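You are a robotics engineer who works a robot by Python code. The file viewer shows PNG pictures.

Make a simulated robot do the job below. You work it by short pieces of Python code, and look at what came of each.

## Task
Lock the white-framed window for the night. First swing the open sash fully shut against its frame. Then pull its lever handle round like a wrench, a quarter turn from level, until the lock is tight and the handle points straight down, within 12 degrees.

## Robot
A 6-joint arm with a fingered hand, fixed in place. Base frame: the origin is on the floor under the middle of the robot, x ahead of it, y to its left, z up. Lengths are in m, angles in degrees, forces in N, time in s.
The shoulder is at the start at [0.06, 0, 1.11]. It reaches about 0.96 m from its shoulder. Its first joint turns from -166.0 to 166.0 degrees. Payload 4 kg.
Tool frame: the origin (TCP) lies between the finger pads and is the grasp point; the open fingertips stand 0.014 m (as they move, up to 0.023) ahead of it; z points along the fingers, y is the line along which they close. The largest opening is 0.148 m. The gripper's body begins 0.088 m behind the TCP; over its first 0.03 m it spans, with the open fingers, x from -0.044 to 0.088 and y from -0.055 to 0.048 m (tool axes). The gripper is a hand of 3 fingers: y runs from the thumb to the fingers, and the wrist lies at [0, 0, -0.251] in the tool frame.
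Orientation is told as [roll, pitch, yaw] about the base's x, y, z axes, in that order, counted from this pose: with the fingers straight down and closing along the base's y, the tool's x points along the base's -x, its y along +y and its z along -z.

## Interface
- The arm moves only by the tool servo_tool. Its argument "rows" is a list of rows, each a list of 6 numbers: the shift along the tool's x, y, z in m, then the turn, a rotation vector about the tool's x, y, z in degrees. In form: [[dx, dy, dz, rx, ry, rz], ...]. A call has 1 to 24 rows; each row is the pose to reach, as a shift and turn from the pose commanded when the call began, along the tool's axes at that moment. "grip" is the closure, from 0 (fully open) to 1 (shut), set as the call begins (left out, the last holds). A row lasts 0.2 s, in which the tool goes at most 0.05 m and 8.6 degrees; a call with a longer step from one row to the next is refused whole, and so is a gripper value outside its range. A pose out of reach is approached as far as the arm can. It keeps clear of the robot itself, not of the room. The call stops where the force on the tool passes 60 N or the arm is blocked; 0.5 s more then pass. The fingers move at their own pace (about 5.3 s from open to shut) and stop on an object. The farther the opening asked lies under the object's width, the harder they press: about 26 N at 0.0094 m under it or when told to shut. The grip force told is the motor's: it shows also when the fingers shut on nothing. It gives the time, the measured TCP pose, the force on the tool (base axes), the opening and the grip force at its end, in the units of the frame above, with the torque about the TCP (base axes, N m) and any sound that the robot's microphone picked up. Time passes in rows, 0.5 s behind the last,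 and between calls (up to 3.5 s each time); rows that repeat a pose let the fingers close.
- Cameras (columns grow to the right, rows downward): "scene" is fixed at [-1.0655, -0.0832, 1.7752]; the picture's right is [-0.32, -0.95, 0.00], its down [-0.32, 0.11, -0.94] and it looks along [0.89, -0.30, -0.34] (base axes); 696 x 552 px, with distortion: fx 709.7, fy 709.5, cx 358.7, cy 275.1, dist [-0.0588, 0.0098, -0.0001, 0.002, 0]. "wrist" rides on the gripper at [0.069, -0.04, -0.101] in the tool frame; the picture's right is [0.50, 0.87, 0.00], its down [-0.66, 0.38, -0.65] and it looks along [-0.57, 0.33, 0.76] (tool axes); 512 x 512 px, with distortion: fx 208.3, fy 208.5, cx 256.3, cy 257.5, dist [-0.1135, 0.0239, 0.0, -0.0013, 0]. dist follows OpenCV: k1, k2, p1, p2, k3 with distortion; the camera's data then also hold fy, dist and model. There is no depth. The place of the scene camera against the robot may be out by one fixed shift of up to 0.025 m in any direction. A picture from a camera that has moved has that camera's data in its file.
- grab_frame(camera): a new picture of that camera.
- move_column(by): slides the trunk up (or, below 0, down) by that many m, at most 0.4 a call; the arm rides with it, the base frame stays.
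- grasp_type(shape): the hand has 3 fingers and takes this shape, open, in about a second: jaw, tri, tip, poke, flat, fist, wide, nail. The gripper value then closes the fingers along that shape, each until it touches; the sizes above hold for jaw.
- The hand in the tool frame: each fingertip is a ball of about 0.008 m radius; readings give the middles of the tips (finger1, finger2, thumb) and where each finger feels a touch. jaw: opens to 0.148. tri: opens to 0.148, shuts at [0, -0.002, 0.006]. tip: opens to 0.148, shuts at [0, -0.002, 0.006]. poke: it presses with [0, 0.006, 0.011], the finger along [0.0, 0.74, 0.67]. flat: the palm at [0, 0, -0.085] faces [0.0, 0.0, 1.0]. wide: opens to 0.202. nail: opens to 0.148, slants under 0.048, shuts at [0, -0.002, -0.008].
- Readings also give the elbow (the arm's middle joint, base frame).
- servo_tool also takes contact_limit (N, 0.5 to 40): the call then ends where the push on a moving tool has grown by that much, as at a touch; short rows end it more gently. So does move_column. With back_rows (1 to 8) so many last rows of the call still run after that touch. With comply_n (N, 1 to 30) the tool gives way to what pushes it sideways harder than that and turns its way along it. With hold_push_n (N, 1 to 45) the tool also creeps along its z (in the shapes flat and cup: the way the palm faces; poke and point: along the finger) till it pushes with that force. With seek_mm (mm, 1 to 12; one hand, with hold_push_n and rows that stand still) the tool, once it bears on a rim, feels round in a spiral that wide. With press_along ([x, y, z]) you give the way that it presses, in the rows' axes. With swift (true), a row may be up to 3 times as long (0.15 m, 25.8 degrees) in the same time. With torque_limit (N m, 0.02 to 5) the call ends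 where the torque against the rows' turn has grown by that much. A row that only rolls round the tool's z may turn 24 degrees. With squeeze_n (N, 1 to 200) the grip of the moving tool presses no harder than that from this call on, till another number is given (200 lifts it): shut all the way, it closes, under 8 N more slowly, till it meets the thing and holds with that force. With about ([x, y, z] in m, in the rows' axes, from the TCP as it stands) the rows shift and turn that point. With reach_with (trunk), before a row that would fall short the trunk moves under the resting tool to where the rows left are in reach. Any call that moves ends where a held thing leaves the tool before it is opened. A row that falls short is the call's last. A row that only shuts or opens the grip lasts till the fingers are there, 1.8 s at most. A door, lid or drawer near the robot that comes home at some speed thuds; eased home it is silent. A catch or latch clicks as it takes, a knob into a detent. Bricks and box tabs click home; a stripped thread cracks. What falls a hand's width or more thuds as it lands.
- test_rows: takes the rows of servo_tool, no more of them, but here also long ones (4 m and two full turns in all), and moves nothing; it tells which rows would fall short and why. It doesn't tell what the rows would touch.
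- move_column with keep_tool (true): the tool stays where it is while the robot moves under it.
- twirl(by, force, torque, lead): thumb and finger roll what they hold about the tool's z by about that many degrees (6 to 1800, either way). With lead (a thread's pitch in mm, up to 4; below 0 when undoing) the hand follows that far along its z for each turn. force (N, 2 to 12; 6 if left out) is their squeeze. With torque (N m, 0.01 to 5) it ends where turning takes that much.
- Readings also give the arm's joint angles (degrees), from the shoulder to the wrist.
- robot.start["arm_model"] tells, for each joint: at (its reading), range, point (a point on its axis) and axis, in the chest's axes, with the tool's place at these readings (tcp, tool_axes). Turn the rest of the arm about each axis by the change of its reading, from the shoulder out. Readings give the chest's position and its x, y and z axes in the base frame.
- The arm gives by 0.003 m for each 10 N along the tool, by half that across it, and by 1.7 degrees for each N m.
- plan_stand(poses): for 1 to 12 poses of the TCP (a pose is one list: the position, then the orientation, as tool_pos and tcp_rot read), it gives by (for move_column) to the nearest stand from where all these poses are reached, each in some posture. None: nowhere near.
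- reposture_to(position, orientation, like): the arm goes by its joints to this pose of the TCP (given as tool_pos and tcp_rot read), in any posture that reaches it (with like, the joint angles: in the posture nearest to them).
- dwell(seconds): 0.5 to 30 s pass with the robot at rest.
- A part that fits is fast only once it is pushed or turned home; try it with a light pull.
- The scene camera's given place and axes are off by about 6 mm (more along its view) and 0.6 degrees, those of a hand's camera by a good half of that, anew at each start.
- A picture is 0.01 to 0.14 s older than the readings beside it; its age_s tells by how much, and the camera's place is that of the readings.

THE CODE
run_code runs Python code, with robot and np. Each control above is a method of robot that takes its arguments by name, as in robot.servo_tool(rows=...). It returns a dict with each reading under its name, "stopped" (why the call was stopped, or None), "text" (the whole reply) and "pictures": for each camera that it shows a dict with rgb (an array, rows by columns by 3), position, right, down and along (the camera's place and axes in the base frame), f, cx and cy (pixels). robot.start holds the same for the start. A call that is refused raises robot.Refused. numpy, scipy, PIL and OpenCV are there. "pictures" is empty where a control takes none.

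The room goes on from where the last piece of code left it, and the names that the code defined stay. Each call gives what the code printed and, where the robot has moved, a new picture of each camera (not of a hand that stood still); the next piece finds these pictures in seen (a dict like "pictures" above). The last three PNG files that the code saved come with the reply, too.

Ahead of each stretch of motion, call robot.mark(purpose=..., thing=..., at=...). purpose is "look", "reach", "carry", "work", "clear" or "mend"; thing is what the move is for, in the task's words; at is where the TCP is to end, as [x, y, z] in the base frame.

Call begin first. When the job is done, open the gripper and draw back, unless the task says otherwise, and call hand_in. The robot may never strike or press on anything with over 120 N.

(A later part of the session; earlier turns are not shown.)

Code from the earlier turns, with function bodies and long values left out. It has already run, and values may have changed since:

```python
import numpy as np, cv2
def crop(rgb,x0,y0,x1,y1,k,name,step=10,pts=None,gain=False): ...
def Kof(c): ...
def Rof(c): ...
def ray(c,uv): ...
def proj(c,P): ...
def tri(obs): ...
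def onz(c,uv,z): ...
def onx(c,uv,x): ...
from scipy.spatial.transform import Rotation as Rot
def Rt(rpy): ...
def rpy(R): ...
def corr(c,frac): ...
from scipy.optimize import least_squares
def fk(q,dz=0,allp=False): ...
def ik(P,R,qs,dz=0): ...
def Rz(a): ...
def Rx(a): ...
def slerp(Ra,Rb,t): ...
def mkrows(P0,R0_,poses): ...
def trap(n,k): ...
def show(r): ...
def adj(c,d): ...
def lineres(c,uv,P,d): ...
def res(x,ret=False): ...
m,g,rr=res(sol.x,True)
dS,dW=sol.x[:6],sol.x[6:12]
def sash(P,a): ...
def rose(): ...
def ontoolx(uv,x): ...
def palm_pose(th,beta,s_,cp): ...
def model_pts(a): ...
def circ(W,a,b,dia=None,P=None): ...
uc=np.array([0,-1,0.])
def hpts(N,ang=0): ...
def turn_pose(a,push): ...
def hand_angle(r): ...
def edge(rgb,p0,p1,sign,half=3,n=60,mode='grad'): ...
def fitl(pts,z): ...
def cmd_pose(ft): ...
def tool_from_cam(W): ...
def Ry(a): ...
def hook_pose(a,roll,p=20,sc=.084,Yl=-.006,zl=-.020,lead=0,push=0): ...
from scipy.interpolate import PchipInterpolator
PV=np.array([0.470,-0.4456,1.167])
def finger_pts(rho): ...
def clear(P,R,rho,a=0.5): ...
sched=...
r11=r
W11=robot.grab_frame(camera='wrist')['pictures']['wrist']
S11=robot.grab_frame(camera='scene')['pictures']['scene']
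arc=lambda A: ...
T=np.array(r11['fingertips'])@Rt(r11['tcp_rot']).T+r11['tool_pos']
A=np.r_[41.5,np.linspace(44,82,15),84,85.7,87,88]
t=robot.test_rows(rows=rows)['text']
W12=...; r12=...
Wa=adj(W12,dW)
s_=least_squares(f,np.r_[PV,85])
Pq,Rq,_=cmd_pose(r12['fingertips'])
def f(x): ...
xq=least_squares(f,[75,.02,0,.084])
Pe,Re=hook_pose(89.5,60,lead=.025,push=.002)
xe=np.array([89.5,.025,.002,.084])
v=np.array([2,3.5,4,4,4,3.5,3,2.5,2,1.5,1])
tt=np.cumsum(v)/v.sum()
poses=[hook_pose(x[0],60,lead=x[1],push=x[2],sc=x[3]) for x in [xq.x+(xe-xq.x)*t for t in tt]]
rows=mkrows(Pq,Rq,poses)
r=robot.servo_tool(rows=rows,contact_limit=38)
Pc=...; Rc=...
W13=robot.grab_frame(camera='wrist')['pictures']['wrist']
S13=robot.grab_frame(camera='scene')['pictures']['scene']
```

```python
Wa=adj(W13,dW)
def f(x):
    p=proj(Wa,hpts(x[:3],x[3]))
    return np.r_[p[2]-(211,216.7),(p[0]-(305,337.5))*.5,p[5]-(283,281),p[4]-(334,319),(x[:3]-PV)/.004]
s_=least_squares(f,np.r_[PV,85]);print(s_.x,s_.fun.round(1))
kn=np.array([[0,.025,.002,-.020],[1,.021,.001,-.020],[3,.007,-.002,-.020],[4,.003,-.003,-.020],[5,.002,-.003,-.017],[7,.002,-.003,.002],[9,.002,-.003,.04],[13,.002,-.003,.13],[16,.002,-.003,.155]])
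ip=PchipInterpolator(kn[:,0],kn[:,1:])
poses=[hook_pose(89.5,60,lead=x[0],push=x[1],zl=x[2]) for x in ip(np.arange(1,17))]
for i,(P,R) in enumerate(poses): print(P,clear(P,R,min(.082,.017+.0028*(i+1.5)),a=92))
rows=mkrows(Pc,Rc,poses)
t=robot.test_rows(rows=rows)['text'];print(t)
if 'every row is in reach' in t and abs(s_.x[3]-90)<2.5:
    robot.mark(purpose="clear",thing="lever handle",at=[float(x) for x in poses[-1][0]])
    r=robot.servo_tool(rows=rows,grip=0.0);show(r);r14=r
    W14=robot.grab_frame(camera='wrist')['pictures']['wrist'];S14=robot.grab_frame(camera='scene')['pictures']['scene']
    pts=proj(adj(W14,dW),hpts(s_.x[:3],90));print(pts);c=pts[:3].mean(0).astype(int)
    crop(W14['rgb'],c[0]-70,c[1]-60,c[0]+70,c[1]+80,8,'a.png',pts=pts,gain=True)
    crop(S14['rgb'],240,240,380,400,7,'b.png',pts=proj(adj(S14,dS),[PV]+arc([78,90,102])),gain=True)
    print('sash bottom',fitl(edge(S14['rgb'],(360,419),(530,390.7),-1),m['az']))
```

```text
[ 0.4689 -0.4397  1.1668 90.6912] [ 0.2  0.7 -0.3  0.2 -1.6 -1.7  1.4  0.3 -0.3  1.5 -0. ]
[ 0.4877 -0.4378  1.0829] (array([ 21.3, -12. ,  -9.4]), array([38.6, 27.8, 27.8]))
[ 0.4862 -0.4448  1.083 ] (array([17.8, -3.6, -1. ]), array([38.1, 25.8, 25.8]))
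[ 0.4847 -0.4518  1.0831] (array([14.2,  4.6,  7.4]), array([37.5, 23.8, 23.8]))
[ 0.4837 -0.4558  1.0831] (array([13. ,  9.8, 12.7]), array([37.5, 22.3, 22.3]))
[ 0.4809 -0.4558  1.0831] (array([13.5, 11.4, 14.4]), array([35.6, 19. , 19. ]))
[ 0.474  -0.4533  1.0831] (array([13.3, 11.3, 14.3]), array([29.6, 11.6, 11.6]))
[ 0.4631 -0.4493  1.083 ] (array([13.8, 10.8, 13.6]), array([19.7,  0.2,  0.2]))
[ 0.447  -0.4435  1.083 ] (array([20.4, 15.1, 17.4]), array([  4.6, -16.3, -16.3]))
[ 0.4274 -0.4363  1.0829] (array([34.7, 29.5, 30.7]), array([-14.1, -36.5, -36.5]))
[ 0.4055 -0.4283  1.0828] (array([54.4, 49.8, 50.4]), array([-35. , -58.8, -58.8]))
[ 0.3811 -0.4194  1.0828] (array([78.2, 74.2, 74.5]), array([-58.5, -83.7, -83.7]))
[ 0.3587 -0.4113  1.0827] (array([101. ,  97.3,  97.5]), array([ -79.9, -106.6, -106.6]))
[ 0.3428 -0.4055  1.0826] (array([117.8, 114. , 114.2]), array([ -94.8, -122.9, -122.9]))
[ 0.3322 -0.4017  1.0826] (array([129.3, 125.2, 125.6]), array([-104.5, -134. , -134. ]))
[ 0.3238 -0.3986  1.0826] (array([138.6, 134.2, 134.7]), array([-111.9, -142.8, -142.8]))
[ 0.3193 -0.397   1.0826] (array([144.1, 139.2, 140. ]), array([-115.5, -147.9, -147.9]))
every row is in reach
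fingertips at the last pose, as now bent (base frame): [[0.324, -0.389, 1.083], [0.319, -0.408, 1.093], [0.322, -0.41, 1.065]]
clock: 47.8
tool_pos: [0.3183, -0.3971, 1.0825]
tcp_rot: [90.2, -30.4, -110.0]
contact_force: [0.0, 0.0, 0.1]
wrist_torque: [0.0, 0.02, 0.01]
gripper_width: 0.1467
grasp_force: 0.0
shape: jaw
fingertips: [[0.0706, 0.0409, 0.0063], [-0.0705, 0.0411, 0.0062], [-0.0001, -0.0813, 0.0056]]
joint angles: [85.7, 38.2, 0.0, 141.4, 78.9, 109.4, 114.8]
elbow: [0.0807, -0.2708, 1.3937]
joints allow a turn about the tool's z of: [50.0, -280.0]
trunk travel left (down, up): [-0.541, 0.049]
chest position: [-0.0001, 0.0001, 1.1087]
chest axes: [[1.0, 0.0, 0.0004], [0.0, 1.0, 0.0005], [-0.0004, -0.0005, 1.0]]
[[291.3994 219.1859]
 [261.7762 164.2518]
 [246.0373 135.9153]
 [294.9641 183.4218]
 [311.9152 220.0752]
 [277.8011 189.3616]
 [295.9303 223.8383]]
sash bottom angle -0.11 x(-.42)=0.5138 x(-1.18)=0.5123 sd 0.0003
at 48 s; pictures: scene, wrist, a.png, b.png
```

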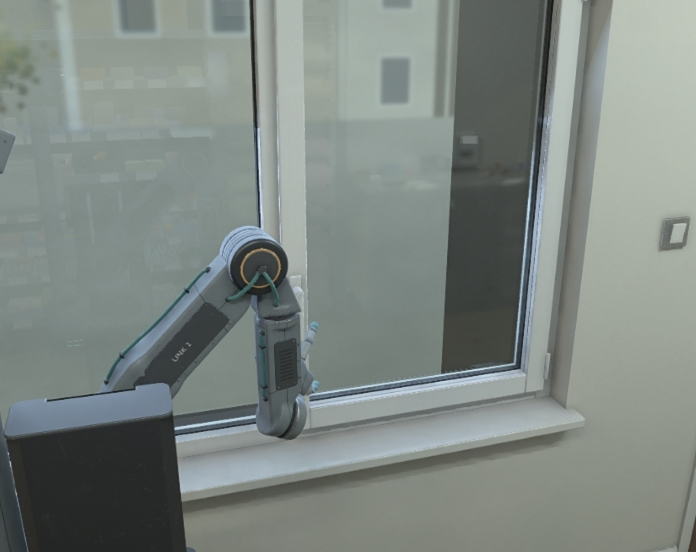

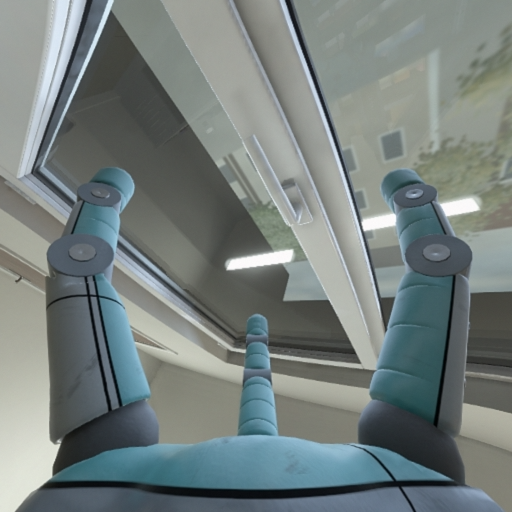

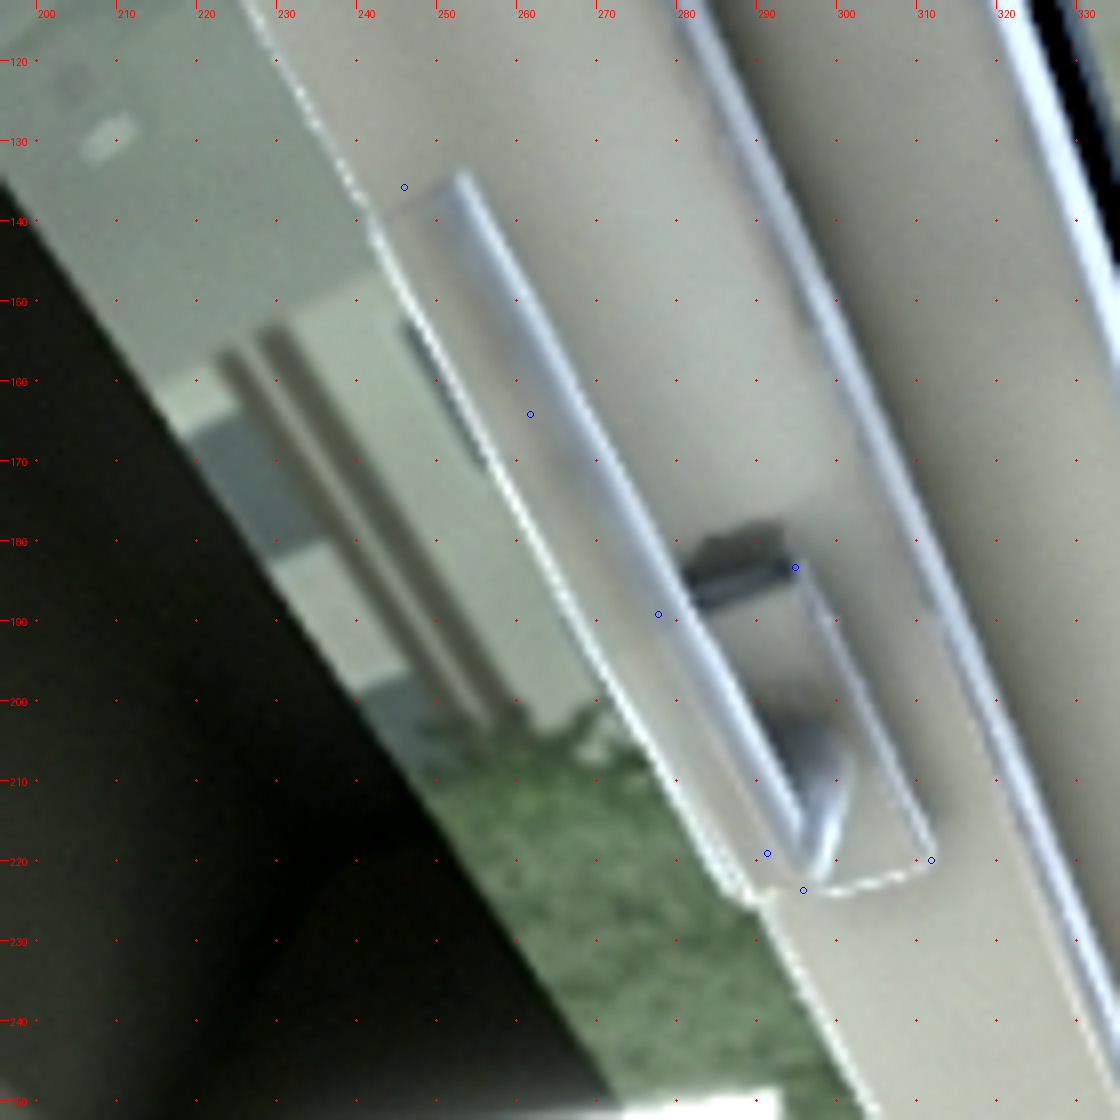

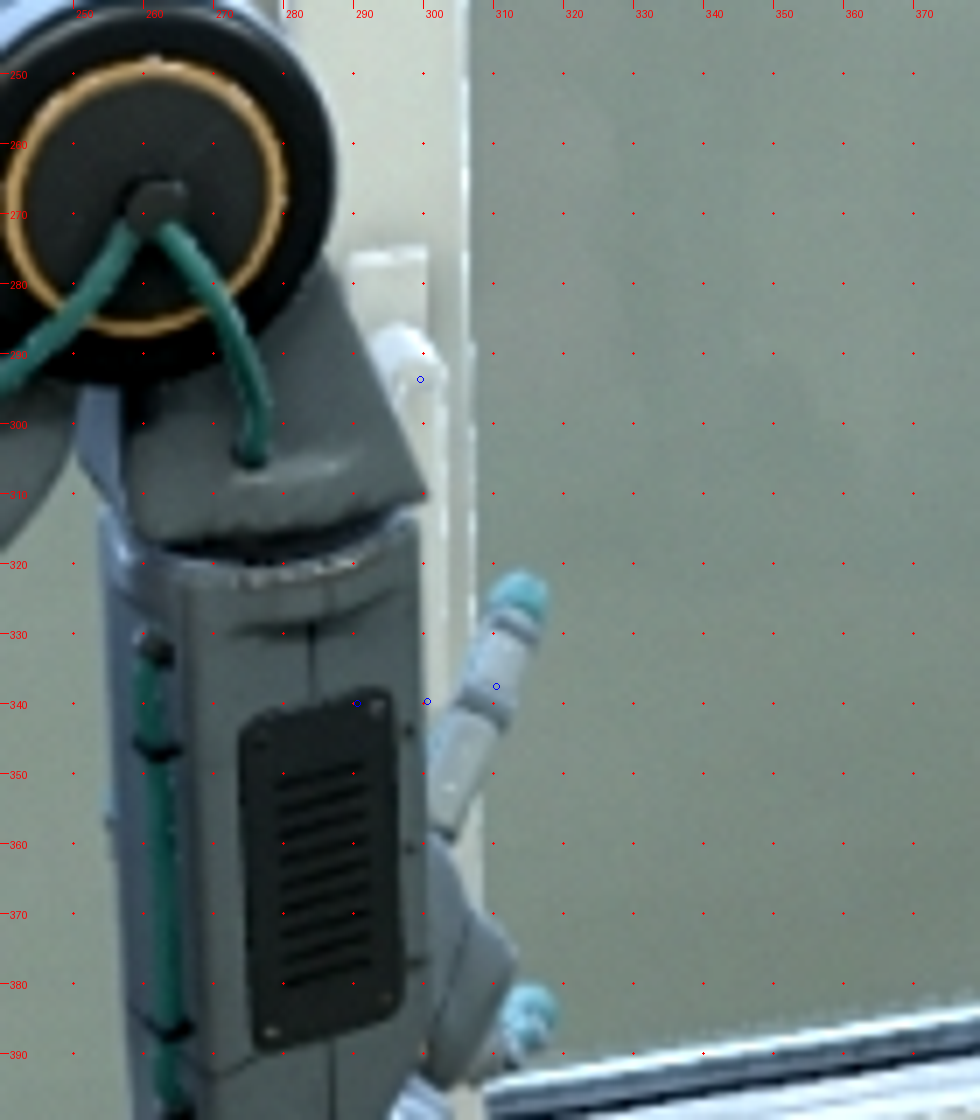

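Request:
hand_in()

```text
Handed in.
```

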